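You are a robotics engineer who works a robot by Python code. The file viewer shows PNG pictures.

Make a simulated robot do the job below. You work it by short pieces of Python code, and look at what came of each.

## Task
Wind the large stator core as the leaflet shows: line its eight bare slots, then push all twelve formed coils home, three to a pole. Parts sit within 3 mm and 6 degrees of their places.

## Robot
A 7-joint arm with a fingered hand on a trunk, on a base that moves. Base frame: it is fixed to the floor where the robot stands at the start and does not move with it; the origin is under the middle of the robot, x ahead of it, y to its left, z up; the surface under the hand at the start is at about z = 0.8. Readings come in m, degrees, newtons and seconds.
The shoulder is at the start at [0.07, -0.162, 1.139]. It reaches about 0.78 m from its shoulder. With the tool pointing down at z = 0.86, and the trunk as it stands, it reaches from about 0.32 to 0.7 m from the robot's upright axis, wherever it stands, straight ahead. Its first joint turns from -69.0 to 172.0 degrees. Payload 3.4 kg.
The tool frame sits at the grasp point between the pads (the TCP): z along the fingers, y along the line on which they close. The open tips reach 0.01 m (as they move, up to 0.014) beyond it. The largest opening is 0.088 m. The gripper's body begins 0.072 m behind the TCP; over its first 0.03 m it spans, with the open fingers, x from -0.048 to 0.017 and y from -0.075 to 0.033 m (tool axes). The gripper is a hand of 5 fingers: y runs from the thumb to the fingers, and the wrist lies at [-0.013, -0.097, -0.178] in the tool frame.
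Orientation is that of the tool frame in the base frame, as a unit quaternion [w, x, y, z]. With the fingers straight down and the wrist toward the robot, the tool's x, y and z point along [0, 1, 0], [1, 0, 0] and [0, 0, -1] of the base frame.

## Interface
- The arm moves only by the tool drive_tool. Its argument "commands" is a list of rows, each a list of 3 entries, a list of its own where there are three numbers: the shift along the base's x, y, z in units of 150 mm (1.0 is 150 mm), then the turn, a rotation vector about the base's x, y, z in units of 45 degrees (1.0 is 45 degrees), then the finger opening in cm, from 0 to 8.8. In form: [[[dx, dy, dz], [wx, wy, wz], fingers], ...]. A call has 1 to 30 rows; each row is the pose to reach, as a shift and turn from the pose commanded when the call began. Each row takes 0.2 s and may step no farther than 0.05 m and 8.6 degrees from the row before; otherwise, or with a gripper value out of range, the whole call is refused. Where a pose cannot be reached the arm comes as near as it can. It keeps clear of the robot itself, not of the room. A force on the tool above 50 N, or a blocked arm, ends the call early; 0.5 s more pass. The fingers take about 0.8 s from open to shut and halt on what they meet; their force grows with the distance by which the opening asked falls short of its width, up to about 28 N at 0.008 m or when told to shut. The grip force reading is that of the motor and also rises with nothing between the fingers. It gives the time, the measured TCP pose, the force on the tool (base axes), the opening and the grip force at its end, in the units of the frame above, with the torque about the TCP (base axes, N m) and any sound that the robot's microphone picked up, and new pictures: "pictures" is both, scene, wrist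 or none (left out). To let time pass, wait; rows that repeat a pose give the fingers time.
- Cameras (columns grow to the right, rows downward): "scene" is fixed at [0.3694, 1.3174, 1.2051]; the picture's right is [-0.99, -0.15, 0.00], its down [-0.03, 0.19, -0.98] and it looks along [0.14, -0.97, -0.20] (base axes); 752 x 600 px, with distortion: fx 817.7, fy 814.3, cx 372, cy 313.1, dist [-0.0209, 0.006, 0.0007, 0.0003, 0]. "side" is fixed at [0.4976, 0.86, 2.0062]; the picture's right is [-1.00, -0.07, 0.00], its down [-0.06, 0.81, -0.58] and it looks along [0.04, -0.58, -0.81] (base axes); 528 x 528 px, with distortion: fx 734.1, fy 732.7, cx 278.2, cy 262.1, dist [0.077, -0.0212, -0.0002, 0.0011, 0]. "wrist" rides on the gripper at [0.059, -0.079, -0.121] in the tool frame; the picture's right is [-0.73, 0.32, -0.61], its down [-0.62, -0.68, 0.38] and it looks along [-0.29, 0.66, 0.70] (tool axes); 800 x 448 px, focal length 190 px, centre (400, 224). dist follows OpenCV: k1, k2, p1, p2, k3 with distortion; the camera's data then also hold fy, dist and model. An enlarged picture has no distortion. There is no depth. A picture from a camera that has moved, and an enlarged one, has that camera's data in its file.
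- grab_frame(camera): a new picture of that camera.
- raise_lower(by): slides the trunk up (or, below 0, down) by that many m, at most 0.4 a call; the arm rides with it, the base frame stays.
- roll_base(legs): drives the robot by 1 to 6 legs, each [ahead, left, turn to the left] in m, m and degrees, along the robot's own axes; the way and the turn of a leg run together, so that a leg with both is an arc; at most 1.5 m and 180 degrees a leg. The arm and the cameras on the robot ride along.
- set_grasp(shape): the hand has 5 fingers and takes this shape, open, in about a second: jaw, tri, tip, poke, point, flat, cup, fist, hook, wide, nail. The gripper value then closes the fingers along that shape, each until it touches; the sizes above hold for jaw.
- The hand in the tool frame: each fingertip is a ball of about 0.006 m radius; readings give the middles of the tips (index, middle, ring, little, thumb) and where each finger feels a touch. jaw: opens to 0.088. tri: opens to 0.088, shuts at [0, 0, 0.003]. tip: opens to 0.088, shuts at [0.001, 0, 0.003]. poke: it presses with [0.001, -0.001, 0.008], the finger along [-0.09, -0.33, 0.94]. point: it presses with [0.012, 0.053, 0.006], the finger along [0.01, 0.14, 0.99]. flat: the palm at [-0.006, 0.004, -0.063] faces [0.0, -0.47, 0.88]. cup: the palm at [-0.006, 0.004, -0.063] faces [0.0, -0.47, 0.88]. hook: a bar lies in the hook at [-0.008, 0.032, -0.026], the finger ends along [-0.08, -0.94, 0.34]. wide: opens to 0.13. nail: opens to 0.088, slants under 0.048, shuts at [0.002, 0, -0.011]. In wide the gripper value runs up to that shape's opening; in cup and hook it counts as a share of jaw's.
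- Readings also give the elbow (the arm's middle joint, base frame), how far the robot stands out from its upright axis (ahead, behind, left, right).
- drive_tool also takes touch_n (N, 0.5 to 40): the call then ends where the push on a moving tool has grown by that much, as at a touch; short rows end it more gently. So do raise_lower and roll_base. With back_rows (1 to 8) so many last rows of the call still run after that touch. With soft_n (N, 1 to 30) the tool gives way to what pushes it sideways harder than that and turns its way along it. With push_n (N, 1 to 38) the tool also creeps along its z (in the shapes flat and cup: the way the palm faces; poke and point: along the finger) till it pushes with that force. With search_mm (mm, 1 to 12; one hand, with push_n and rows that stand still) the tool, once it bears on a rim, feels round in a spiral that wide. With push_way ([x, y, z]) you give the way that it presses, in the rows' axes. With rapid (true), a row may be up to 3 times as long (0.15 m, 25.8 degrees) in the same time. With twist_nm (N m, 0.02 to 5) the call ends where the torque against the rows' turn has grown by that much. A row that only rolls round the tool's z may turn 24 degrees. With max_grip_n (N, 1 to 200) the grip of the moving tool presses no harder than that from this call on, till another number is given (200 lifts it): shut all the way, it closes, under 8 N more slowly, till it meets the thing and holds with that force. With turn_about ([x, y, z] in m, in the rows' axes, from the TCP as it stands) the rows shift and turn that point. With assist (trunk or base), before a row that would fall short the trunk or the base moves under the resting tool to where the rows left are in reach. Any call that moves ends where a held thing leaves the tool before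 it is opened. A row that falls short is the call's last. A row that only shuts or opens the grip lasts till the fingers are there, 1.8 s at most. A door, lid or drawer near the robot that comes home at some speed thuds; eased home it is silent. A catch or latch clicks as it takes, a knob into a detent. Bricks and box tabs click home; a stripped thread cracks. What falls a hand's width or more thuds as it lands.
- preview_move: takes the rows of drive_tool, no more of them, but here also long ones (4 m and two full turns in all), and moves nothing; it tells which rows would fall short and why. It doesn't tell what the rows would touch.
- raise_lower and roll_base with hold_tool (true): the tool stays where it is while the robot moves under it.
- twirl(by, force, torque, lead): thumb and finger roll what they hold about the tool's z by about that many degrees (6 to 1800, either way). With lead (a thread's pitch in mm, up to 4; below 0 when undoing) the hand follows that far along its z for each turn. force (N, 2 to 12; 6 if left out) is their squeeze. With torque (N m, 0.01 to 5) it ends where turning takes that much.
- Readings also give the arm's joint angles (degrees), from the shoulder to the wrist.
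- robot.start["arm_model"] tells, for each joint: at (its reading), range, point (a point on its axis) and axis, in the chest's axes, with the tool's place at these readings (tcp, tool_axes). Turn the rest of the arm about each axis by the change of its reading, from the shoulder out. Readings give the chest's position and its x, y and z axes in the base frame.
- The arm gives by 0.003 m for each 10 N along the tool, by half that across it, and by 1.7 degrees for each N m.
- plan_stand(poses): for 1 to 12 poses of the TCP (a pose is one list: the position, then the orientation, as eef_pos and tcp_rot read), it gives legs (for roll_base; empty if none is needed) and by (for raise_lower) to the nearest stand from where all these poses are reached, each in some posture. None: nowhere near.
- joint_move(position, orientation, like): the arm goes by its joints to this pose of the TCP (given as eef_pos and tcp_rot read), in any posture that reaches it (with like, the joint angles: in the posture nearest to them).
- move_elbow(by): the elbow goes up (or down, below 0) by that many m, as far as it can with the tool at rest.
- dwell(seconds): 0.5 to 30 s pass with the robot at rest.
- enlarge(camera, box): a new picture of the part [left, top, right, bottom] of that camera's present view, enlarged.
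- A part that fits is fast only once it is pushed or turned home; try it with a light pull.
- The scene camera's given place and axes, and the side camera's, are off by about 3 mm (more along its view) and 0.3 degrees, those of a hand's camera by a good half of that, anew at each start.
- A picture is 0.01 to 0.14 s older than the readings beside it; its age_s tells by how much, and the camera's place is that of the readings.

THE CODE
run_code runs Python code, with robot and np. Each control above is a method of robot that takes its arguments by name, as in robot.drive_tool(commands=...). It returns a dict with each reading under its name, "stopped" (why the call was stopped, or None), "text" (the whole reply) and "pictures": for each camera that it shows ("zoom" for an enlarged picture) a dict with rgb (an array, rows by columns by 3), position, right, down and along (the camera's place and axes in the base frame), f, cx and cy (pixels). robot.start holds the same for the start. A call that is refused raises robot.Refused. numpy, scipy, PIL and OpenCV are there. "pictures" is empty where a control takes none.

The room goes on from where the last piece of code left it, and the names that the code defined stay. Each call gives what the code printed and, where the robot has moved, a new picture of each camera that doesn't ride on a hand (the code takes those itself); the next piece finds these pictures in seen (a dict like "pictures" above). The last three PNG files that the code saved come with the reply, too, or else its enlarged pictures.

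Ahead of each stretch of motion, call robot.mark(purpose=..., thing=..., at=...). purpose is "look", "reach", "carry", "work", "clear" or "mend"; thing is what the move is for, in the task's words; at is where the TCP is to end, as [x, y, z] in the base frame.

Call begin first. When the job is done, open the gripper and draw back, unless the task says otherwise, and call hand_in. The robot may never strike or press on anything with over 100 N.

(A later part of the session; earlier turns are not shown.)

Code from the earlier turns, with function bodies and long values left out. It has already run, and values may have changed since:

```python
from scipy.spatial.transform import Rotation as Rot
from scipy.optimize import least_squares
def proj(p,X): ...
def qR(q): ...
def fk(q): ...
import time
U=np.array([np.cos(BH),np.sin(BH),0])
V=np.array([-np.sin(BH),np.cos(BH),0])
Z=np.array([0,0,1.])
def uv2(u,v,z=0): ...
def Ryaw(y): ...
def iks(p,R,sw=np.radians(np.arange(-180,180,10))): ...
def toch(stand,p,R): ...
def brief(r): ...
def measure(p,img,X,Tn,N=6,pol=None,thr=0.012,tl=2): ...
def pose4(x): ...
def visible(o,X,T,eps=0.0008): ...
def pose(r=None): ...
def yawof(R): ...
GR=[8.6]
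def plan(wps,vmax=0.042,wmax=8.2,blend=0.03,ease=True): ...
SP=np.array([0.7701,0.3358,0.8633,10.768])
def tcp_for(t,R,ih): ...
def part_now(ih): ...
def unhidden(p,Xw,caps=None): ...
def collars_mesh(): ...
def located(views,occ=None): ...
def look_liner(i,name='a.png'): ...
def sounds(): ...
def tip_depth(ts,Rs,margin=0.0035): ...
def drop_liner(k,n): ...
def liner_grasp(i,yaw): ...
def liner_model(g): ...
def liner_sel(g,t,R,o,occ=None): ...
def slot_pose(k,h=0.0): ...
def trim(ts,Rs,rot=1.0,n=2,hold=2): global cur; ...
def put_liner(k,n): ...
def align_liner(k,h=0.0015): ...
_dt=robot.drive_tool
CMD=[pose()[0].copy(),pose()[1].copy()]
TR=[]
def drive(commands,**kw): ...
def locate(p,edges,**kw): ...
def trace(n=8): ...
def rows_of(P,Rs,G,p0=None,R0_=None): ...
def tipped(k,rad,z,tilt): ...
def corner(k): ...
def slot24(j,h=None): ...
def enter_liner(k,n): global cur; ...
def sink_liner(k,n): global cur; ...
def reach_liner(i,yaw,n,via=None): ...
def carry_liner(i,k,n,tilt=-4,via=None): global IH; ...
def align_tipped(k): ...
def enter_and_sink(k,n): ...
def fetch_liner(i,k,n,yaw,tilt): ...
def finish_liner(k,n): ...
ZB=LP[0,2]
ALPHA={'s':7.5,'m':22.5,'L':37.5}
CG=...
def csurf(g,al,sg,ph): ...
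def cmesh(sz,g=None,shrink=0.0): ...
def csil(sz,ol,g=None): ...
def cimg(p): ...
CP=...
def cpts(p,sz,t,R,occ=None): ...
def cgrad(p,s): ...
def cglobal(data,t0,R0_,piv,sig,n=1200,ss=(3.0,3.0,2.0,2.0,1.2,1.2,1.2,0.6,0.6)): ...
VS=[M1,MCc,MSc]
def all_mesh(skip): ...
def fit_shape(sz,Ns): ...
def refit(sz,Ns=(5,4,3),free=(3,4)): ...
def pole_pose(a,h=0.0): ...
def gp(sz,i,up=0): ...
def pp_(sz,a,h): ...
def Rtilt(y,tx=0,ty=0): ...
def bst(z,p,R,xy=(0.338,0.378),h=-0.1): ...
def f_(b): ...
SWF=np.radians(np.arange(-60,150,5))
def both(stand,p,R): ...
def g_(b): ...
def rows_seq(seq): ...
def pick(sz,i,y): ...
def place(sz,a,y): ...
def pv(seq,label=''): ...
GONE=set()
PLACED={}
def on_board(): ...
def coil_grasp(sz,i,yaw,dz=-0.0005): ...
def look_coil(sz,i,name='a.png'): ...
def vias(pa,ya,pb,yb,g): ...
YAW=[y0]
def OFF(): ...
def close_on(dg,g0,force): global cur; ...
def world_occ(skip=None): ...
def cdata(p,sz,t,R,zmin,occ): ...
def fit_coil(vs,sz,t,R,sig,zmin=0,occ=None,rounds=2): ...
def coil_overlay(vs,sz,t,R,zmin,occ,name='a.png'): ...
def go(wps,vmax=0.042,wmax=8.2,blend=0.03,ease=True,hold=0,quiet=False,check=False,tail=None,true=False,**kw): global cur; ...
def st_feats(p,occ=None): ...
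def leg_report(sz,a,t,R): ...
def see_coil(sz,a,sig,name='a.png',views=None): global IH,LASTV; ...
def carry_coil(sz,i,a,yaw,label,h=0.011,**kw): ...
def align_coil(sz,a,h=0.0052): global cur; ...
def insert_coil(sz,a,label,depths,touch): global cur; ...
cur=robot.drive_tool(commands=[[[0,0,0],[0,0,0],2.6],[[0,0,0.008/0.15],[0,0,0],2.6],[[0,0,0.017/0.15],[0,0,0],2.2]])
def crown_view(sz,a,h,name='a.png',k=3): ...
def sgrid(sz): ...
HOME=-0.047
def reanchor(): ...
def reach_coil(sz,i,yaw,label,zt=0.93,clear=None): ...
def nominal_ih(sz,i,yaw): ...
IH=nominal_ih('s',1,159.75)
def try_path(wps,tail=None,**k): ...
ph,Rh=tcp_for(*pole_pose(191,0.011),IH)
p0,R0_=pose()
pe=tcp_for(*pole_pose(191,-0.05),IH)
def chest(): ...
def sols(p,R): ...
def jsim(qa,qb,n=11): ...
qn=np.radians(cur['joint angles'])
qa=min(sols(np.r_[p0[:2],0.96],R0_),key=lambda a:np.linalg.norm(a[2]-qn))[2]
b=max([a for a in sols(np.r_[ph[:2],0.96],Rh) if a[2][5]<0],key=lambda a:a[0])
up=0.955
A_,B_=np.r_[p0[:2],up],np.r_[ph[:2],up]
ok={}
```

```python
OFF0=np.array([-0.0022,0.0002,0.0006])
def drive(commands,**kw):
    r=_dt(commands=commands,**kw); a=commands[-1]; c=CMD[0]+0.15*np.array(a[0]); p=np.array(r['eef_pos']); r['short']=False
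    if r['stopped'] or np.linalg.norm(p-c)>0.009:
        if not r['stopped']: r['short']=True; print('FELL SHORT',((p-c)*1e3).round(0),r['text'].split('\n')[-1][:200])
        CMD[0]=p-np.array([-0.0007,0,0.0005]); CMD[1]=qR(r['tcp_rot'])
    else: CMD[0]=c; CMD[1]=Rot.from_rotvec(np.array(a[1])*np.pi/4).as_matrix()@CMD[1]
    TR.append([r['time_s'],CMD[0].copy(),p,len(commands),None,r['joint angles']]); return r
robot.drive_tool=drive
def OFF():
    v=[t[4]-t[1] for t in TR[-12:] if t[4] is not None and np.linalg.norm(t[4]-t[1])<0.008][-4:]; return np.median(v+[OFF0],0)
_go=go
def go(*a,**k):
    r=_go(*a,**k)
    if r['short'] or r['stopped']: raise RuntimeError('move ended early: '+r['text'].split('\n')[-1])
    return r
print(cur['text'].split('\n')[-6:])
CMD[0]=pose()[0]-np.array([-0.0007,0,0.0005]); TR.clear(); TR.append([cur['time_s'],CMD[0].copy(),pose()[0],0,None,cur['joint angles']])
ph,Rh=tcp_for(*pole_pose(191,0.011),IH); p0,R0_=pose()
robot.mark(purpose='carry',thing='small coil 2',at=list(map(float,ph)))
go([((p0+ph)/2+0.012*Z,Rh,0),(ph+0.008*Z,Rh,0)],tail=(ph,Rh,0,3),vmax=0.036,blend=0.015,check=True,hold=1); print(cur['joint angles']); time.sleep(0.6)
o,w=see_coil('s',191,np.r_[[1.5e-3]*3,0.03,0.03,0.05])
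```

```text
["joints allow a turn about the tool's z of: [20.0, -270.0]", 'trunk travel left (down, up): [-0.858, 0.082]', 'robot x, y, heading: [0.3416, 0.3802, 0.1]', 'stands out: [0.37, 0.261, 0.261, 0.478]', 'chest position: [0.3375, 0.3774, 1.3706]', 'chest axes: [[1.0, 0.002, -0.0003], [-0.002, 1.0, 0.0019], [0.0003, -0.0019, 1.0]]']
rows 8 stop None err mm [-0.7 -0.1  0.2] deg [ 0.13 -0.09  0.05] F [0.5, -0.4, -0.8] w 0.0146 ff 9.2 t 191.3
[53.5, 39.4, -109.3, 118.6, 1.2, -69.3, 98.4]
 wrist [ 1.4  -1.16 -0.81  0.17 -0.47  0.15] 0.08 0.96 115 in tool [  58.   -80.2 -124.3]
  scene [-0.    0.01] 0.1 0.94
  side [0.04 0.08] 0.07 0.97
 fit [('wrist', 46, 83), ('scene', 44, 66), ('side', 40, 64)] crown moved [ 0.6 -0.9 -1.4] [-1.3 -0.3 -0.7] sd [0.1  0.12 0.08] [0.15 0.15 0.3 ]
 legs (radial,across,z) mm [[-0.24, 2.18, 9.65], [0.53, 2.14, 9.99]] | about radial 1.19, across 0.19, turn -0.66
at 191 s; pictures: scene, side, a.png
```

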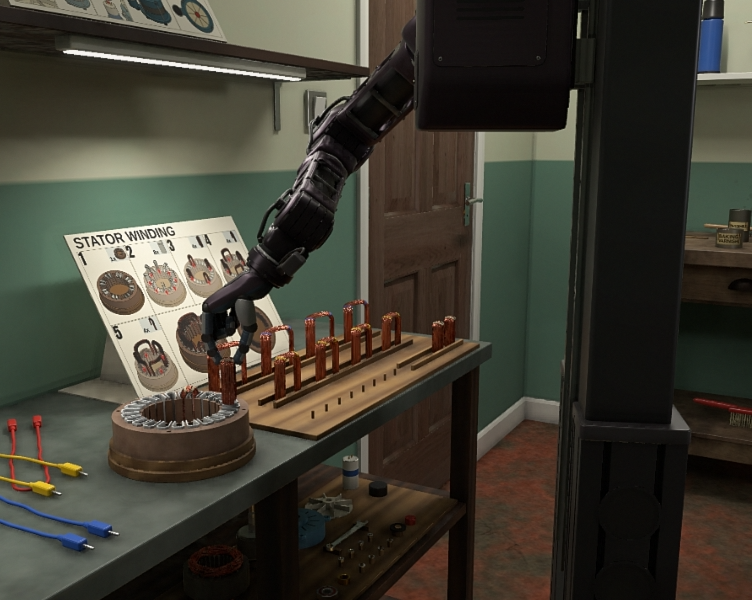

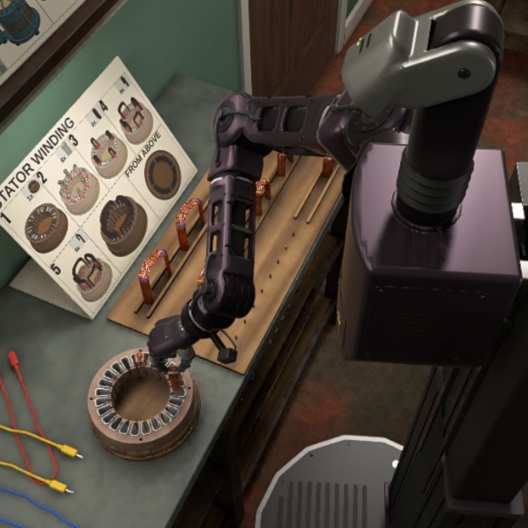

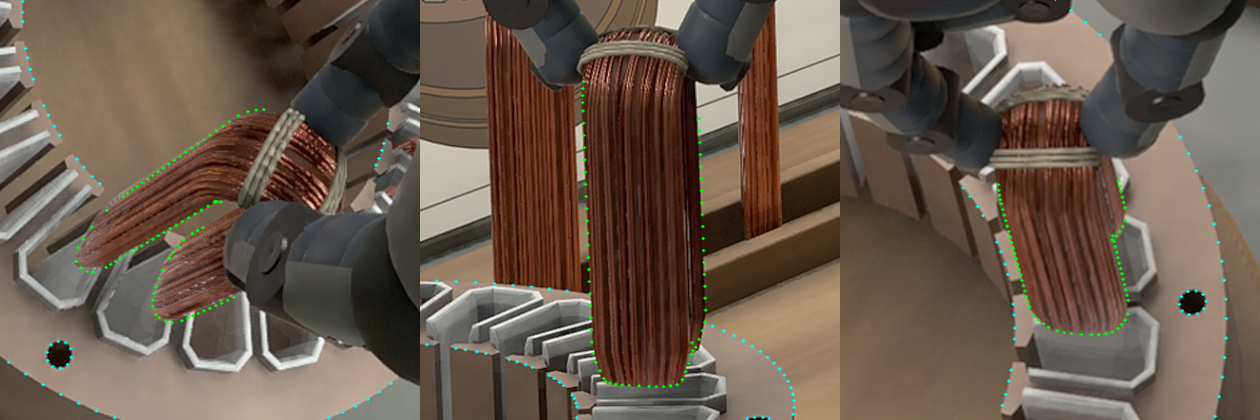

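```python
def csurf(g,al,sg,ph):
    Rc,a,b,Hc,rc,lt,ks,wd=g[:8]; ex=g[8] if len(g)>8 else 0.8; S=Rc*np.radians(al); rc=min(rc,S-0.05); sn=np.where(sg<0,-1,1); q=abs(sg)
    be=np.clip(q-1,0,1)*np.pi/2; s=np.clip(q,0,1)*(S-rc)+rc*np.sin(be)
    z=Hc-rc*(1-np.cos(be))-np.clip(q-2,0,1)*(Hc-rc-lt)-np.clip(q-3,0,1)*lt; k=1-(1-ks)*np.clip(q-3,0,1)**1.5
    c_,s_=np.cos(ph),np.sin(ph); cx=np.sign(c_)*abs(c_)**ex; cy=np.sign(s_)*abs(s_)**ex
    r=Rc+a*k*cx; o=b*k*cy*(1+wd*cx); th=sn*s/Rc; ot=sn*o*np.sin(be)
    return np.stack([r*np.cos(th)-ot*np.sin(th)-63.5,r*np.sin(th)+ot*np.cos(th),z+o*np.cos(be)],-1)*1e-3
for sz in CG: CG[sz]=np.r_[CG[sz][:8],0.8]
def shape_fit(sz,sets,free,sig):
    g=CG[sz].copy(); xs=[np.zeros(6) for _ in sets]; k=len(free); gp_=g.copy()
    for N in (4,3,3,2.5,2):
        obs=[]
        for si,(vs,t,R,zmin,occ) in enumerate(sets):
            t1,R1=t+xs[si][:3],Rot.from_rotvec(xs[si][3:]).as_matrix()@R
            for p in vs:
                S_,P_,Xl,Tl=csil(sz,R1.T@(p['position']-t1),g); Xw=Xl@R1.T+t1; m,n,ok=measure(p,cimg(p),Xw,Tl@R1.T,N,pol=-1,thr=0.02)
                ok&=unhidden(p,Xw)&(Xw[:,2]>zmin)&~((abs(S_)>(0.2 if sz=='s' else 1))&(abs(S_)<1.6))
                if occ is not None: ok&=visible(p['position'],Xw,occ,0)
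                obs.append((si,p,S_[ok],P_[ok],m[ok],n[ok]))
        def res(y):
            gg=g.copy(); gg[free]=y[:k]; o=[]
            for si,p,S_,P_,m,n in obs:
                x=y[k+6*si:k+6*si+6]*np.r_[[1e-3]*3,[0.02]*3]; _,t,R,*_r=sets[si]
                o.append(((proj(p,csurf(gg,ALPHA[sz],S_,P_)@(Rot.from_rotvec(x[3:]).as_matrix()@R).T+t+x[:3])-m)*n).sum(1))
            r=np.concatenate(o); return np.r_[np.sign(r)*0.8*np.sqrt(np.log1p((r/0.8)**2)),(y[:k]-gp_[free])/sig,y[k:]*0.3]
        s=least_squares(res,np.r_[g[free],np.concatenate([x/np.r_[[1e-3]*3,[0.02]*3] for x in xs])]); g[free]=s.x[:k]; xs=[s.x[k+6*i:k+6*i+6]*np.r_[[1e-3]*3,[0.02]*3] for i in range(len(sets))]
    print(g.round(2),[(x[:3]*1e3).round(2) for x in xs],(abs(s.fun)<0.7).mean().round(2),len(s.fun)); return g
t,R=part_now(IH); vsA=located(LASTV,cmesh('s',shrink=-1.5)@R.T+t); SETS={'s':[(vsA,t,R,SP[2]+0.0035,collars_mesh())]}
g=shape_fit('s',SETS['s']+[(VS,*pose4(CP['s'][i]),ZB+0.012,None) for i in (2,)],[1,2,5,6,7,8],np.array([0.5,0.5,2,0.1,0.15,0.2]))
```

```text
wrist [ 1.4  -1.16 -0.81  0.17 -0.47  0.15] 0.08 0.96 115 in tool [  58.   -80.2 -124.3]
  scene [-0.    0.01] 0.1 0.94
  side [0.04 0.08] 0.07 0.97
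[63.45  8.5   3.38 57.3   7.2   7.21  0.79 -0.12  0.79] [array([-0.13,  0.02, -0.15]), array([ 0.18, -0.86, -1.1 ])] 0.83 344
at 191 s; pictures: none, as the robot has not moved
```

```python
for sz in CG: CG[sz][[1,2,5,6,7,8]]=[8.6,3.35,7.0,0.78,-0.06,0.8]
DEPTHS=[4.4,3,1,-2,-6,-11,-16,-21,-26,-31,-36,-40,-43.5,-46,-48,-49.3]
def okay(o,w): return abs(o[:,:2]).max()<1.3 and abs(w[:2]).max()<1.5 and o[:,2].min()>3
def release(sz,a,label):
    global cur
    robot.mark(purpose='clear',thing=label,at=list(map(float,pose()[0]+0.02*Z)))
    cur=robot.drive_tool(commands=[[[0,0,0],[0,0,0],2.8]]); GR[0]=2.8; print('open',cur['wrist_force'],cur['gripper_width'],sounds(),cur.get('touch')); time.sleep(0.4)
    PLACED[(sz,a)]=pole_pose(a,HOME); return crown_view(sz,a,HOME,'b.png')
o,w=align_coil('s',191)
if okay(o,w):
    insert_coil('s',191,'small coil 2',DEPTHS,5)
    if part_now(IH)[0][2]-SP[2]<-0.045: _=release('s',191,'small coil 2')
```

```text
align F [0.4, 0.1, -0.6] None 0.0146 192.5 [52.9, 39.4, -109.3, 117.3, 0.6, -67.1, 98.6]
 wrist [-0.21  0.81 -1.08 -0.01 -0.14  0.29] 0.05 0.94 111 in tool [  58.1  -82.2 -122.7]
  scene [-0.    0.07] 0.11 0.93
  side [0.04 0.09] 0.07 0.96
 fit [('wrist', 61, 93), ('scene', 55, 66), ('side', 53, 67)] crown moved [-1.5 -0.9 -1.9] [ 1.6  0.7 -0.5] sd [0.09 0.1  0.08] [0.15 0.13 0.2 ]
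 legs (radial,across,z) mm [[-0.77, -0.75, 4.37], [-0.73, -0.56, 3.99]] | about radial -1.34, across -0.24, turn -0.74
insert: legs at about -48.2 F [-0.9, -0.2, 1.6] | None w 0.0145 t 195.8 []
open [0.7, 1.9, -0.8] 0.028 [] None
 wrist [ 0.4  -0.97 -0.21 -0.39 -0.19  0.  ] 0.07 0.82 34 in tool [  58.5  -80.2 -123.2]
  scene [0.01 0.06] 0.08 0.87
  side [0.02 0.07] 0.09 0.9
at 197 s; pictures: scene, side, a.png, b.png
```

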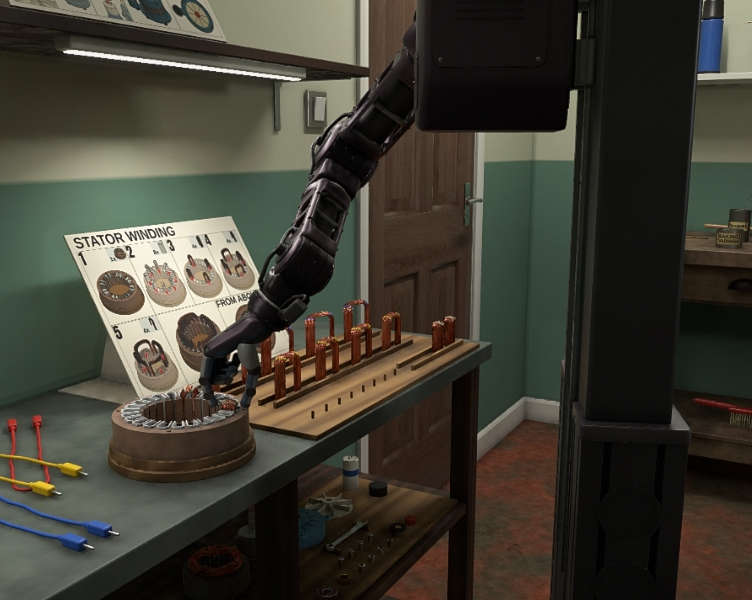

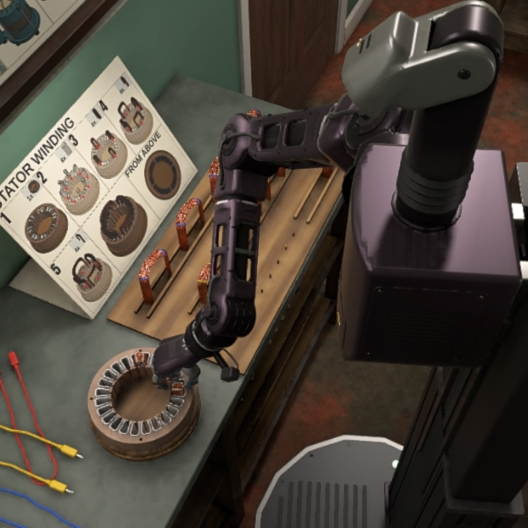

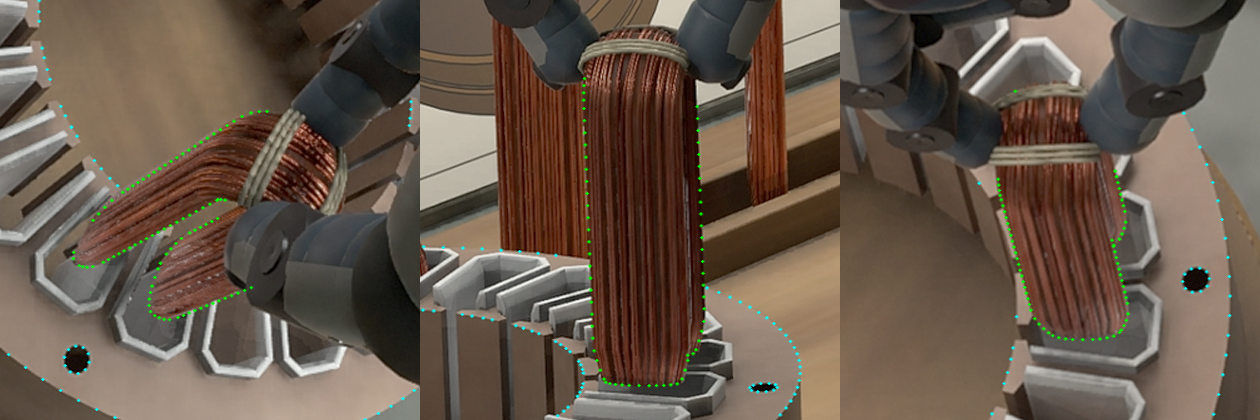

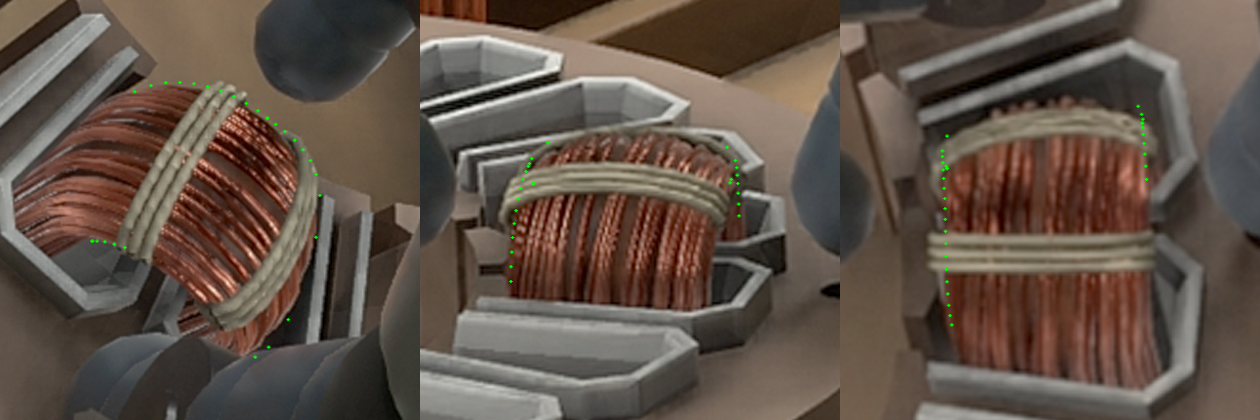

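```python
p0=pose()[0]; y0=yawof(pose()[1]); s0=[(np.r_[p0[:2],0.93],y0)]
def place(sz,a,y): return [(pp_(sz,a,0.03),y),(pp_(sz,a,-0.05),y),(pp_(sz,a,-0.005),y)]
for i in (2,3):
    for a in (11,101): pv(s0+pick('s',i,-20)+place('s',a,a),'s%d -> %d'%(i+1,a))
for z in (1.37,1.3,1.25):
  for i in (2,3):
    print(z,i,[(round(b[1]),np.degrees(b[2]).round().astype(int).tolist()) for b in iks(*toch((0.338,0.378,-0.1,z),gp('s',i,0.02),Ryaw(-20)),sw=np.radians(np.arange(-30,150,30))) if b[2][5]<0 and b[2][1]<np.radians(120)])
```

```text
s3 -> 11 7 | every row is in reach
s3 -> 101 7 | every row is in reach
s4 -> 11 7 | would fall short: row 3 (row 3: the arm is stretched; short by 0.018 m and 0.0 degrees; another posture of the arm reaches the last pose; with assist the robot looks for a place from which the rows are in reach)
s4 -> 101 7 | would fall short: row 3 (row 3: the arm is stretched; short by 0.018 m and 0.0 degrees; another posture of the arm reaches the last pose; with assist the robot looks for a place from which the rows are in reach)
1.37 2 [(0, [157, 100, 114, 58, -106, -37, -140]), (0, [-23, 80, -66, 58, -106, -37, -140]), (30, [-55, 70, -9, 58, -148, -25, -122]), (60, [-53, 57, 16, 58, 151, -24, -84]), (90, [-44, 45, 36, 58, 108, -36, -64]), (120, [-31, 35, 55, 58, 81, -52, -62])]
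1.37 3 []
1.3 2 [(-30, [97, 78, 147, 74, -80, -56, -144]), (0, [36, 96, -126, 74, -103, -36, -144]), (90, [-57, 44, 49, 74, 99, -39, -47]), (120, [-39, 35, 63, 74, 77, -59, -48])]
1.3 3 [(0, [-66, 84, -24, 50, -122, -44, -121]), (60, [-63, 61, 29, 50, 152, -36, -81]), (90, [-50, 52, 46, 50, 115, -46, -67]), (120, [-36, 45, 63, 50, 86, -60, -64])]
1.25 2 [(-30, [-55, 107, -62, 82, -82, -58, -144]), (-30, [125, 73, 118, 82, -82, -58, -144]), (0, [15, 105, -105, 82, -105, -37, -142]), (30, [65, 114, -129, 82, -151, -20, -115]), (90, [-65, 44, 57, 82, 97, -43, -40]), (120, [-44, 36, 68, 82, 77, -64, -41])]
1.25 3 [(-30, [-64, 99, -54, 61, -92, -59, -128]), (-30, [116, 81, 126, 61, -92, -59, -128]), (0, [38, 99, -129, 61, -121, -43, -122]), (30, [78, 110, -141, 61, -163, -33, -102]), (60, [101, 120, -135, 61, 147, -35, -73]), (90, [-60, 51, 56, 61, 111, -48, -58]), (120, [-42, 45, 69, 61, 84, -64, -55])]
at 197 s; pictures: scene, side
```

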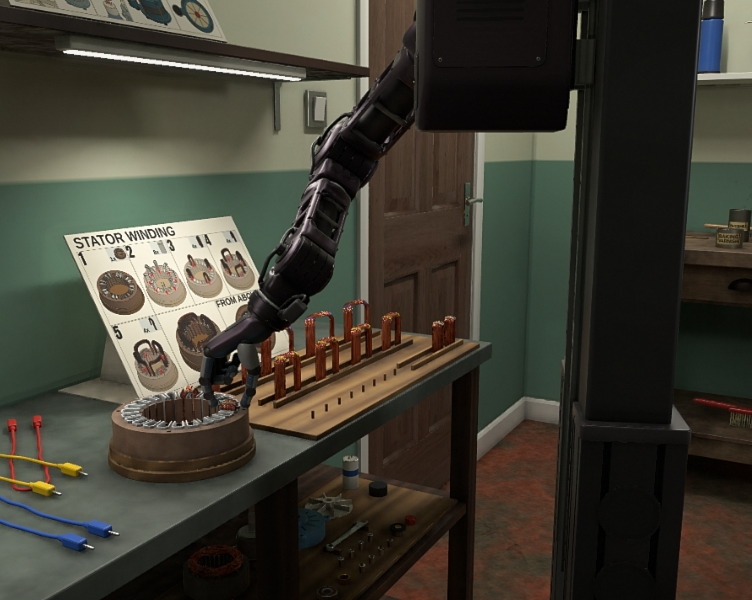

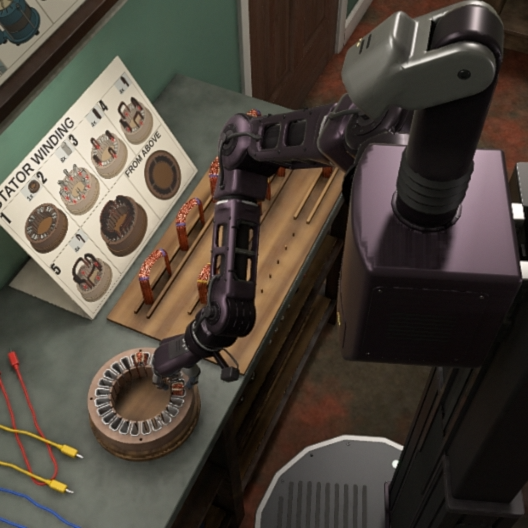

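```python
def nat(stand,p,R,j7=(-172,172)):
    r_=[a for a in iks(*toch(stand,p,R),sw=np.radians(np.arange(30,140,6))) if a[2][5]<np.radians(-12) and a[2][2]<0 and a[2][1]<np.radians(105) and j7[0]<np.degrees(a[2][6])<j7[1]]
    return int(max([a[0] for a in r_],default=-1))
res=[]
for h in (-20,-10,0,10,20):
  for v in (0.2,0.25,0.3,0.35):
    for z in (1.25,1.3,1.35):
        p=uv2(0.188,v); S_=(p[0],p[1],h,z)
        pk=[nat(S_,gp(sz,i,0.03),Ryaw(-20),(40,172)) for sz,i in (('s',2),('s',3),('m',2),('m',3),('L',2),('L',3))]
        pk2=[nat(S_,gp('m',i,d),Ryaw(160),(-172,-40)) for i in (0,1) for d in (0,0.08)]
        po=[nat(S_,pp_('m',a,d),Ryaw(y)) for a,y in ((11,11),(101,101),(191,11),(-79,101)) for d in (0.04,-0.05)]
        res.append((min(pk+pk2+po),min(pk+po[:4]),h,v,z,pk,pk2,po))
for r_ in sorted(res,reverse=True)[:6]: print(r_)
print()
for r_ in sorted(res,key=lambda r:-r[1])[:5]: print(r_)
res=[]
for h in (-20,-10,0,10,20,35):
  for v in (0.55,0.62,0.69,0.76):
    for z in (1.3,1.37,1.44):
        p=uv2(0.188,v); S_=(p[0],p[1],h,z)
        pk=[nat(S_,gp('L',i,d),Ryaw(-20),(40,172)) for i in (0,1) for d in (0,0.09)]
        po=[nat(S_,pp_('L',a,d),Ryaw(a),j) for a,j in ((191,(-172,0)),(-79,(0,172))) for d in (0.05,-0.05)]
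        res.append((min(pk+po),h,v,z,pk,po))
for r_ in sorted(res,reverse=True)[:8]: print(r_)
```

```text
(-1, -1, 20, 0.35, 1.35, [-1, -1, -1, -1, 8, -1], [19, 14, 19, 9], [23, 28, 44, 47, 6, 9, 40, 43])
(-1, -1, 20, 0.35, 1.3, [-1, -1, -1, -1, 35, -1], [17, 10, 14, 11], [20, 24, 40, 46, 6, 6, 38, 42])
(-1, -1, 20, 0.35, 1.25, [-1, -1, -1, -1, -1, -1], [12, 3, 4, 3], [18, 22, 40, 43, 6, 6, 35, 40])
(-1, -1, 20, 0.3, 1.35, [-1, -1, -1, -1, 34, -1], [20, 14, 19, 12], [25, 30, 43, 41, 8, 12, 41, 41])
(-1, -1, 20, 0.3, 1.3, [-1, -1, -1, -1, 36, -1], [18, 12, 14, 5], [22, 26, 40, 45, 10, 10, 38, 42])
(-1, -1, 20, 0.3, 1.25, [-1, -1, -1, -1, -1, -1], [14, 8, 7, -1], [21, 24, 40, 42, 10, 9, 35, 40])

(-1, -1, -20, 0.2, 1.25, [7, 14, 13, 20, 26, 37], [-1, -1, 5, 3], [-1, -1, -1, -1, -1, -1, -1, -1])
(-1, -1, -20, 0.2, 1.3, [15, 21, 16, 27, 29, 41], [-1, -1, 3, 4], [-1, -1, -1, -1, -1, -1, -1, -1])
(-1, -1, -20, 0.2, 1.35, [24, 30, 19, 35, 32, 46], [-1, -1, -1, 4], [-1, -1, -1, -1, -1, -1, -1, -1])
(-1, -1, -20, 0.25, 1.25, [12, 21, 17, 25, 30, 42], [-1, -1, 5, 3], [-1, -1, -1, -1, 1, 3, -1, -1])
(-1, -1, -20, 0.25, 1.3, [20, 28, 22, 31, 34, 46], [-1, 0, 5, 6], [-1, -1, -1, -1, 2, 2, -1, -1])
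(6, -20, 0.55, 1.3, [37, 32, 51, 43], [7, 7, 6, 6])
(5, -20, 0.55, 1.37, [44, 36, 55, 49], [7, 6, 5, 7])
(3, -10, 0.55, 1.37, [44, 35, 64, 52], [8, 10, 3, 6])
(3, -10, 0.55, 1.3, [37, 31, 56, 47], [8, 9, 5, 3])
(0, 0, 0.55, 1.3, [39, 29, 57, 45], [8, 12, 0, 0])
(-1, 35, 0.76, 1.44, [-1, -1, -1, -1], [-1, 6, -1, 19])
(-1, 35, 0.76, 1.37, [-1, -1, -1, -1], [-1, 8, -1, -1])
(-1, 35, 0.76, 1.3, [-1, -1, -1, -1], [-1, 13, -1, -1])
at 197 s; pictures: none, as the robot has not moved
```

```python
def nat(stand,p,R,j7=(-172,172)):
    r_=[a for a in iks(*toch(stand,p,R),sw=np.radians(np.arange(18,150,6))) if a[2][5]<np.radians(-12) and a[2][2]<np.radians(20) and a[2][1]<np.radians(120) and j7[0]<np.degrees(a[2][6])<j7[1]]
    return int(max([a[0] for a in r_],default=-1))
print('picks s3 s4 m3 m4 L3 L4 | 160: m1 m2 | poles 11,101,191out,-79out (high,low)')
for h in (-20,-12,-5,0):
  for v in (0.25,0.3,0.35,0.4,0.47):
    for z in (1.25,1.33):
        p=uv2(0.188,v); S_=(p[0],p[1],h,z)
        pk=[nat(S_,gp(sz,i,0.03),Ryaw(-20),(40,172)) for sz,i in (('s',2),('s',3),('m',2),('m',3),('L',2),('L',3))]
        pk2=[nat(S_,gp('m',i,0.03),Ryaw(160),(-172,-40)) for i in (0,1)]
        po=[nat(S_,pp_('m',a,d),Ryaw(y)) for a,y in ((11,11),(101,101),(191,11),(-79,101)) for d in (0.04,-0.05)]
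        if min(po[:4])>0: print(h,v,z,pk,pk2,po)
```

```text
picks s3 s4 m3 m4 L3 L4 | 160: m1 m2 | poles 11,101,191out,-79out (high,low)
-20 0.4 1.25 [0, -1, 28, -1, 43, -1] [5, 3] [17, 17, 15, 12, 18, 17, 26, 24]
-20 0.4 1.33 [-1, -1, 40, -1, 50, -1] [5, 5] [17, 13, 12, 3, 17, 20, 25, 17]
-20 0.47 1.25 [-1, -1, 38, -1, -1, -1] [4, 0] [26, 26, 28, 26, 14, 16, 25, 29]
-20 0.47 1.33 [-1, -1, 50, -1, -1, -1] [5, 2] [27, 27, 26, 21, 16, 19, 28, 27]
-12 0.35 1.25 [28, -1, 20, 36, 40, -1] [8, 6] [18, 17, 16, 12, 16, 16, 29, 27]
-12 0.4 1.25 [-1, -1, 26, -1, 46, -1] [8, 3] [24, 24, 26, 23, 18, 14, 30, 31]
-12 0.4 1.33 [4, -1, 37, -1, 53, -1] [10, 6] [24, 23, 24, 17, 15, 16, 31, 30]
-12 0.47 1.25 [-1, -1, 36, -1, -1, -1] [6, -1] [27, 28, 35, 35, 9, 12, 28, 32]
-12 0.47 1.33 [-1, -1, 48, -1, -1, -1] [8, 5] [28, 32, 36, 32, 12, 16, 32, 31]
-5 0.3 1.25 [19, 27, 13, 27, 34, 22] [10, 7] [17, 16, 15, 10, 16, 15, 30, 29]
-5 0.35 1.25 [29, -1, 18, 36, 39, -1] [8, 4] [24, 23, 26, 23, 17, 15, 32, 33]
-5 0.35 1.33 [16, -1, 30, 29, 49, -1] [11, 11] [24, 22, 23, 15, 15, 16, 33, 31]
-5 0.4 1.25 [-1, -1, 24, -1, 45, -1] [7, 3] [24, 27, 34, 33, 15, 13, 32, 33]
-5 0.4 1.33 [-1, -1, 36, -1, 56, -1] [10, 8] [26, 30, 33, 28, 12, 14, 33, 34]
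-5 0.47 1.25 [-1, -1, 36, -1, -1, -1] [4, 1] [24, 26, 37, 38, 5, 10, 31, 34]
-5 0.47 1.33 [-1, -1, 28, -1, -1, -1] [11, 7] [25, 31, 38, 40, 10, 13, 34, 35]
0 0.3 1.25 [20, 21, 12, 27, 32, 50] [10, 8] [22, 22, 23, 19, 17, 16, 32, 34]
0 0.35 1.25 [27, -1, 17, 36, 37, -1] [10, 5] [24, 26, 33, 30, 15, 13, 34, 35]
0 0.35 1.33 [8, -1, 29, 25, 48, -1] [13, 11] [25, 27, 31, 24, 13, 14, 35, 36]
0 0.4 1.25 [-1, -1, 24, -1, 44, -1] [9, 2] [23, 25, 38, 39, 12, 10, 34, 35]
0 0.4 1.33 [-1, -1, 36, -1, 55, -1] [12, 10] [24, 30, 39, 35, 10, 12, 34, 37]
0 0.47 1.25 [-1, -1, 36, -1, -1, -1] [5, -1] [23, 24, 38, 39, 1, 8, 32, 35]
0 0.47 1.33 [-1, -1, 25, -1, -1, -1] [11, 8] [23, 29, 39, 42, 8, 12, 35, 37]
at 197 s; pictures: none, as the robot has not moved
```

```python
def anchor():
    CMD[0]=pose()[0]-np.array([-0.0007,0,0.0005]); CMD[1]=pose()[1]; TR.clear(); TR.append([cur['time_s'],CMD[0].copy(),pose()[0],0,None,cur['joint angles']])
p0,R0_=pose()
robot.mark(purpose='clear',thing='small coil 2',at=list(map(float,np.r_[p0[:2],0.945])))
go([(np.r_[p0[:2],0.945],R0_,3.2)],check=True)
robot.mark(purpose='reach',thing='small coil 3: step along the bench',at=list(map(float,coil_grasp('s',2,-20.25)[0])))
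cur=robot.raise_lower(by=-0.11,hold_tool=True); brief(cur)
tg=uv2(0.188,0.29); xy=cur['robot x, y, heading']
cur=robot.roll_base(legs=[[float(tg[0]-xy[0]),float(tg[1]-xy[1]),0]]); brief(cur); print(cur['robot x, y, heading'],cur['chest position']); time.sleep(1.0); anchor()
p0=pose()[0]; y0=yawof(pose()[1]); s0=[]
pv(pick('s',2,-20)+place('s',101,101)+pick('s',3,-20)+place('s',11,11),'s3->101, s4->11')
pv(pick('s',2,-20)+place('s',11,11)+pick('s',3,-20)+place('s',101,101),'s3->11, s4->101')
```

```text
rows 3 stop None err mm [ 0.5  0.8 -0.3] deg [-0.07 -0.09 -0.16] F [0.5, -0.2, 0.2] w 0.0315 ff 0.0 t 198.3
{'stopped': None, 'time_s': 200.5, 'eef_pos': [0.7107, 0.3213, 0.9452], 'tcp_rot': [-0.008, 0.637, 0.77, 0.021], 'wrist_force': [-0.8, -0.7, -0.2], 'gripper_width': 0.0315, 'finger_force': 0.1, 'joint angles': [71.7, 42.8, -108.2, 138.3, 19.0, -81.0, 96.8]}
{'stopped': None, 'time_s': 202.7, 'eef_pos': [0.6448, 0.1501, 0.9454], 'tcp_rot': [-0.009, 0.638, 0.77, 0.02], 'wrist_force': [0.8, -0.1, 0.4], 'gripper_width': 0.0315, 'finger_force': 0.1, 'joint angles': [71.6, 42.8, -108.2, 138.3, 18.9, -81.0, 96.8]}
[0.2747, 0.208, 0.1] [0.2735, 0.2077, 1.2638]
s3->101, s4->11 12 | would fall short: row 1, 2, 3, 4, 10 (row 1: joint 4, 6 at its end (1 is at the shoulder); short by 0.368 m and 27.0 degrees; another posture of the arm reaches the last pose; with assist the robot looks for a place from which the
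s3->11, s4->101 12 | would fall short: row 1, 2, 3, 4 (row 1: joint 4, 6 at its end (1 is at the shoulder); short by 0.368 m and 27.0 degrees; another posture of the arm reaches the last pose; with assist the robot looks for a place from which the row
at 203 s; pictures: scene, side
```

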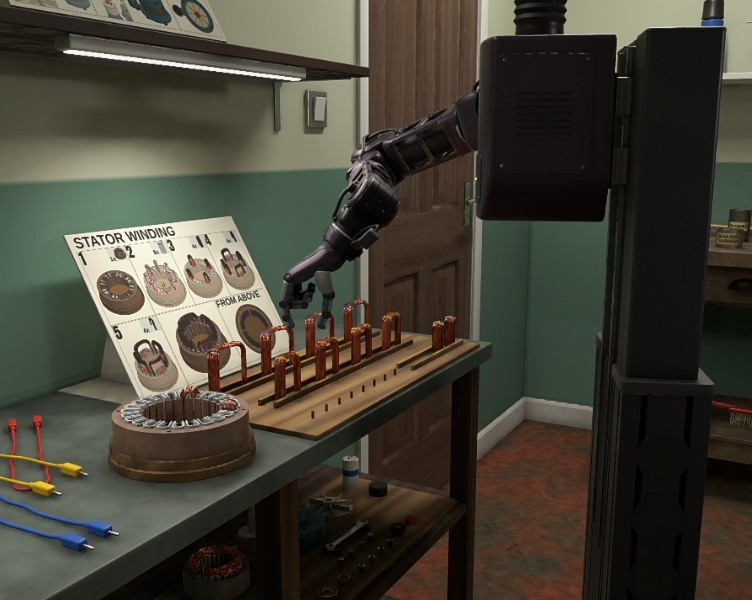

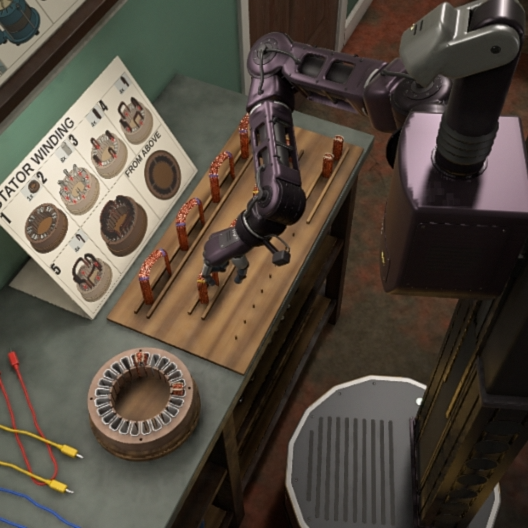

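```python
p0,R0_=pose(); print('now u,v',p0@U,p0@V,p0[2])
pg,Rg=coil_grasp('s',2,-20.25); print('goal',pg@U,pg@V,pg[2])
for um,vm,zt,ym in [(0.58,0.2,0.945,5),(0.60,0.2,0.94,5),(0.62,0.22,0.935,5),(0.60,0.22,0.93,11),(0.64,0.2,0.935,0),(0.57,0.2,0.93,11)]:
    wps=[(uv2(um,vm,zt),Ryaw(ym),3.2),(uv2(pg@U+0.01,pg@V+0.02,0.925),Ryaw(-18),3.6),(pg+0.018*Z,Rg,3.6)]
    print(um,vm,zt,ym,try_path(wps,(pg,Rg)))
```

```text
now u,v 0.5548919073766181 0.3610983538150496 0.9454
goal 0.5249257204719859 -0.05967755415464751 0.8699946099574289
0.58 0.2 0.945 5 (15, 'every row is in reach')
0.6 0.2 0.94 5 (15, 'every row is in reach')
0.62 0.22 0.935 5 (16, 'every row is in reach')
0.6 0.22 0.93 11 (15, 'every row is in reach')
0.64 0.2 0.935 0 (16, 'every row is in reach')
0.57 0.2 0.93 11 (15, 'every row is in reach')
at 203 s; pictures: scene, side
```

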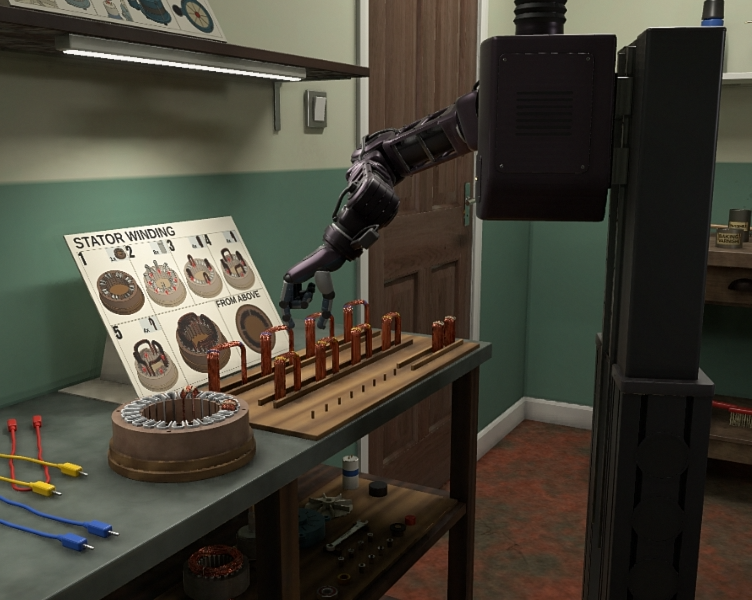

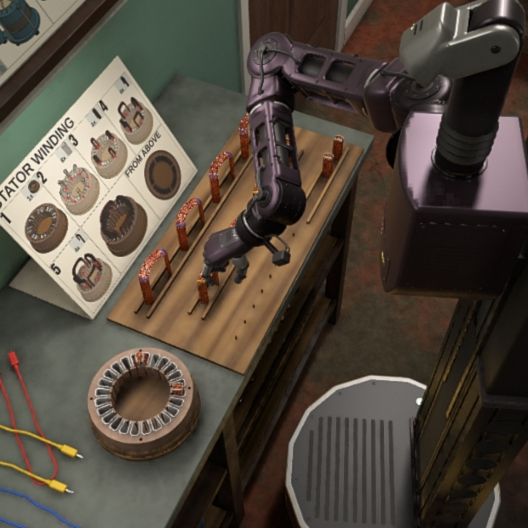

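```python
def reach_via(sz,i,yaw,label,mid):
    pg,Rg=coil_grasp(sz,i,yaw)
    robot.mark(purpose='reach',thing=label,at=list(map(float,pg)))
    go(mid+[(pg+0.018*Z,Rg,3.6)],tail=(pg,Rg,3.2,3),blend=0.025,check=True,hold=1,true=True); time.sleep(0.6); YAW[0]=yaw
    ps,Rs=look_coil(sz,i); print('to go (tool axes)',(Rg.T@(pg-ps)*1e3).round(2),cur['joint angles']); return pg-ps
pg,Rg=coil_grasp('s',2,-20.25)
dg=reach_via('s',2,-20.25,'third small coil',[(uv2(0.595,0.2,0.938),Ryaw(5),3.2),(uv2(pg@U+0.004,pg@V+0.01,0.925),Ryaw(-20.25),3.6)])
```

```text
rows 16 stop None err mm [ 2.5  0.2 -0.9] deg [-0.12 -0.23  0.05] F [-0.8, -0.5, 0.3] w 0.032 ff 0.0 t 206.5
 wrist [ 0.3   0.38 -1.51  1.1  -0.54 -0.74] inliers 103 of 137 seen-read [-1.2  0.3  1.1]
to go (tool axes) [-0.91 -1.04  0.18] [85.1, 117.0, -141.8, 119.3, -8.2, -23.9, 93.0]
at 207 s; pictures: scene, side, a.png
```

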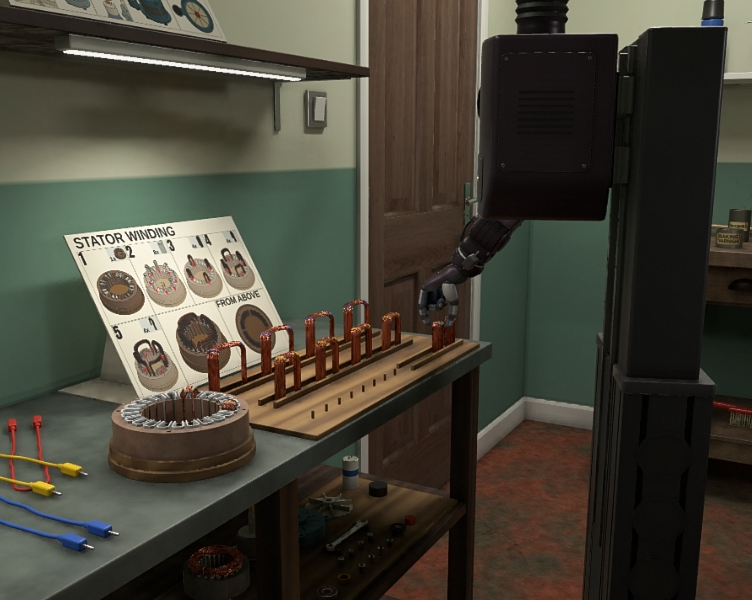

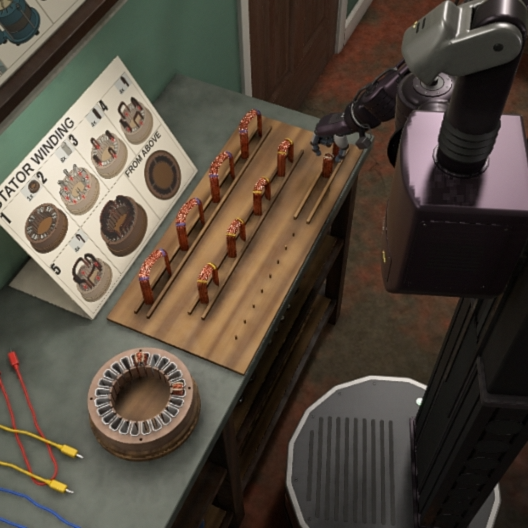

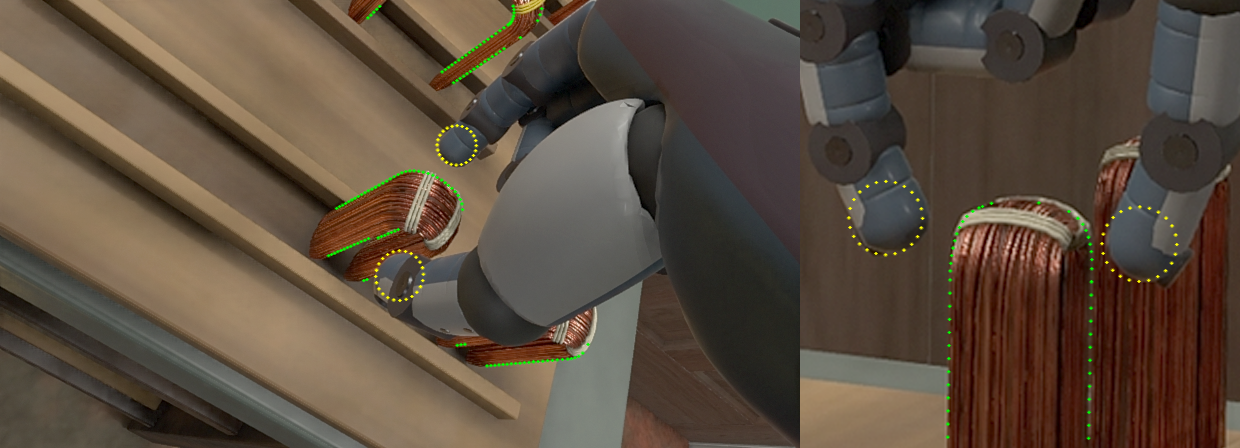

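```python
close_on(dg,2.6,9); IH=nominal_ih('s',2,-20.25); time.sleep(0.3)
def carry_wps(sz,a,mids,h=0.011):
    ph,Rh=tcp_for(*pole_pose(a,h),IH); p0,R0_=pose(); up=ph[2]-h+{'s':0.031,'m':0.040,'L':0.050}[sz]
    first=uv2(mids[0][0],mids[0][1]) if mids else ph; dv=(first-p0)*[1,1,0]; dv/=np.linalg.norm(dv)
    A_,B_=np.r_[p0[:2],up]+0.005*dv,np.r_[ph[:2],up]
    return [(p0+0.04*Z,R0_,0),(A_,R0_,0)]+[(uv2(m[0],m[1],up+(m[3] if len(m)>3 else 0)),Ryaw(m[2]),0) for m in mids]+[(B_,Rh,0),(ph+0.01*Z,Rh,0)],ph,Rh
for a in (11,101):
    ph,Rh=tcp_for(*pole_pose(a,0.011),IH); print(a,ph@U,ph@V,ph[2])
    for mids in ([],[(0.60,0.2,(a-20)/2)],[(0.62,0.25,(a-20)/2)]):
        wps,ph,Rh=carry_wps('s',a,mids); print(a,mids,try_path(wps,(ph,Rh)))
```

```text
grip w 0.0137 ff 9.1 F [-0.8, 0.8, 0.4] [[-0.0006, 0.011, 0.0034], [0.0006, -0.0142, 0.0021]] [[0.0001, 0.0082, 0.0033], None, None, None, [-0.0003, -0.0098, 0.0017]]
11 0.6657752158663933 0.6096820812723811 0.9337
11 [] (24, 'would fall short: row 7, 8, 9, 10, 11, 12, 13, 14, 15, 16, 17 (row 7: joint 4 at its end (1 is at the shoulder')
11 [(0.6, 0.2, -4.5)] (24, 'every row is in reach')
11 [(0.62, 0.25, -4.5)] (24, 'every row is in reach')
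101 0.5780654058243512 0.6325934152010049 0.9337
101 [] (24, 'would fall short: row 8, 9, 10, 11, 12, 13 (row 8: joint 4 at its end (1 is at the shoulder); short by 0.038 m')
101 [(0.6, 0.2, 40.5)] (24, 'every row is in reach')
101 [(0.62, 0.25, 40.5)] (24, 'every row is in reach')
at 208 s; pictures: scene, side
```

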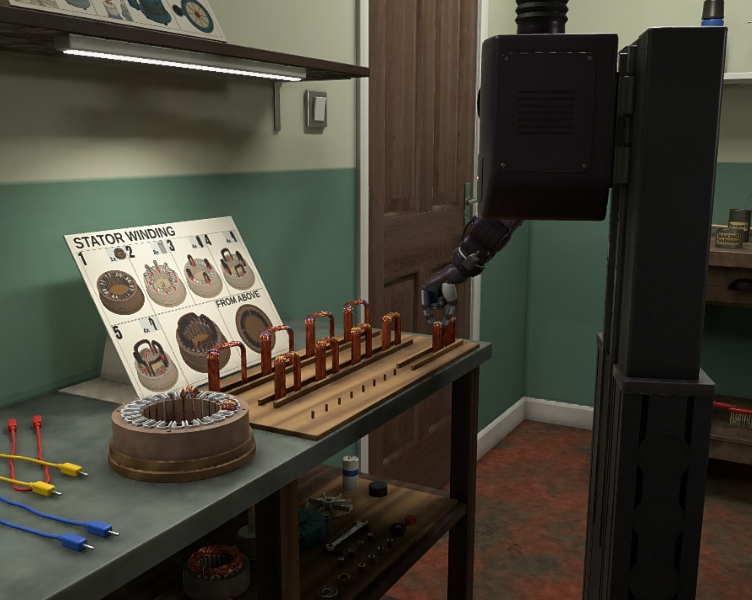

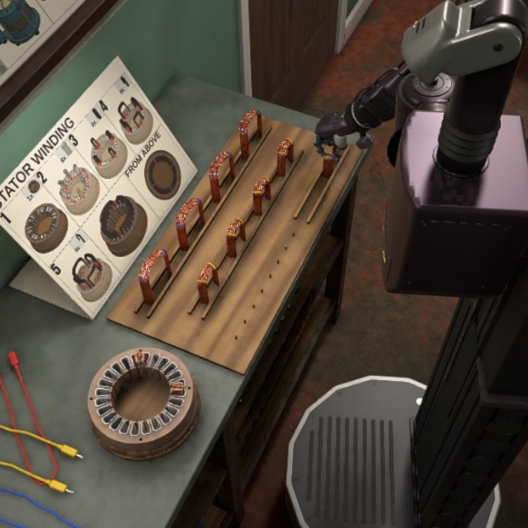

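```python
def carry_via(sz,i,a,yaw,label,mids,h=0.011,**kw):
    wps,ph,Rh=carry_wps(sz,a,mids,h)
    robot.mark(purpose='carry',thing=label,at=list(map(float,ph)))
    go(wps,tail=(ph,Rh,0,3),vmax=0.036,blend=0.015,check=True,hold=1,true=True,**kw); time.sleep(0.6)
    GONE.add((sz,i)); YAW[0]=yaw; print(cur['joint angles'],np.array(cur['fingertips'])[[0,1,4]].tolist())
carry_via('s',2,11,11,'third small coil',[(0.61,0.21,-4,0.004)])
o,w=see_coil('s',11,np.r_[[1.5e-3]*3,0.05,0.05,0.1])
```

```text
rows 27 stop None err mm [ 0.5  0.2 -0.8] deg [-0.07 -0.09 -0.06] F [-0.1, -0.3, -0.4] w 0.0125 ff 8.9 t 214.4
[77.0, -1.5, -102.4, 68.9, 44.2, -61.0, 77.1] [[-0.0006, 0.011, 0.0034], [-0.0065, -0.0025, -0.0488], [0.0006, -0.0142, 0.0021]]
 wrist [ 1.52  0.48 -0.07  0.36 -0.34  0.47] 0.06 0.95 81 in tool [  56.7  -80.8 -123.2]
  scene [-0.01  0.08] 0.09 0.92
  side [0.01 0.05] 0.11 0.91
 fit [('wrist', 61, 81), ('scene', 59, 66), ('side', 51, 62)] crown moved [-0.2 -3.  -0.2] [0.1 1.4 0.8] sd [0.1  0.12 0.07] [0.16 0.14 0.22]
 legs (radial,across,z) mm [[-1.07, -2.71, 10.02], [-1.94, -2.32, 10.1]] | about radial 0.28, across 1.27, turn 0.71
at 214 s; pictures: scene, side, a.png
```

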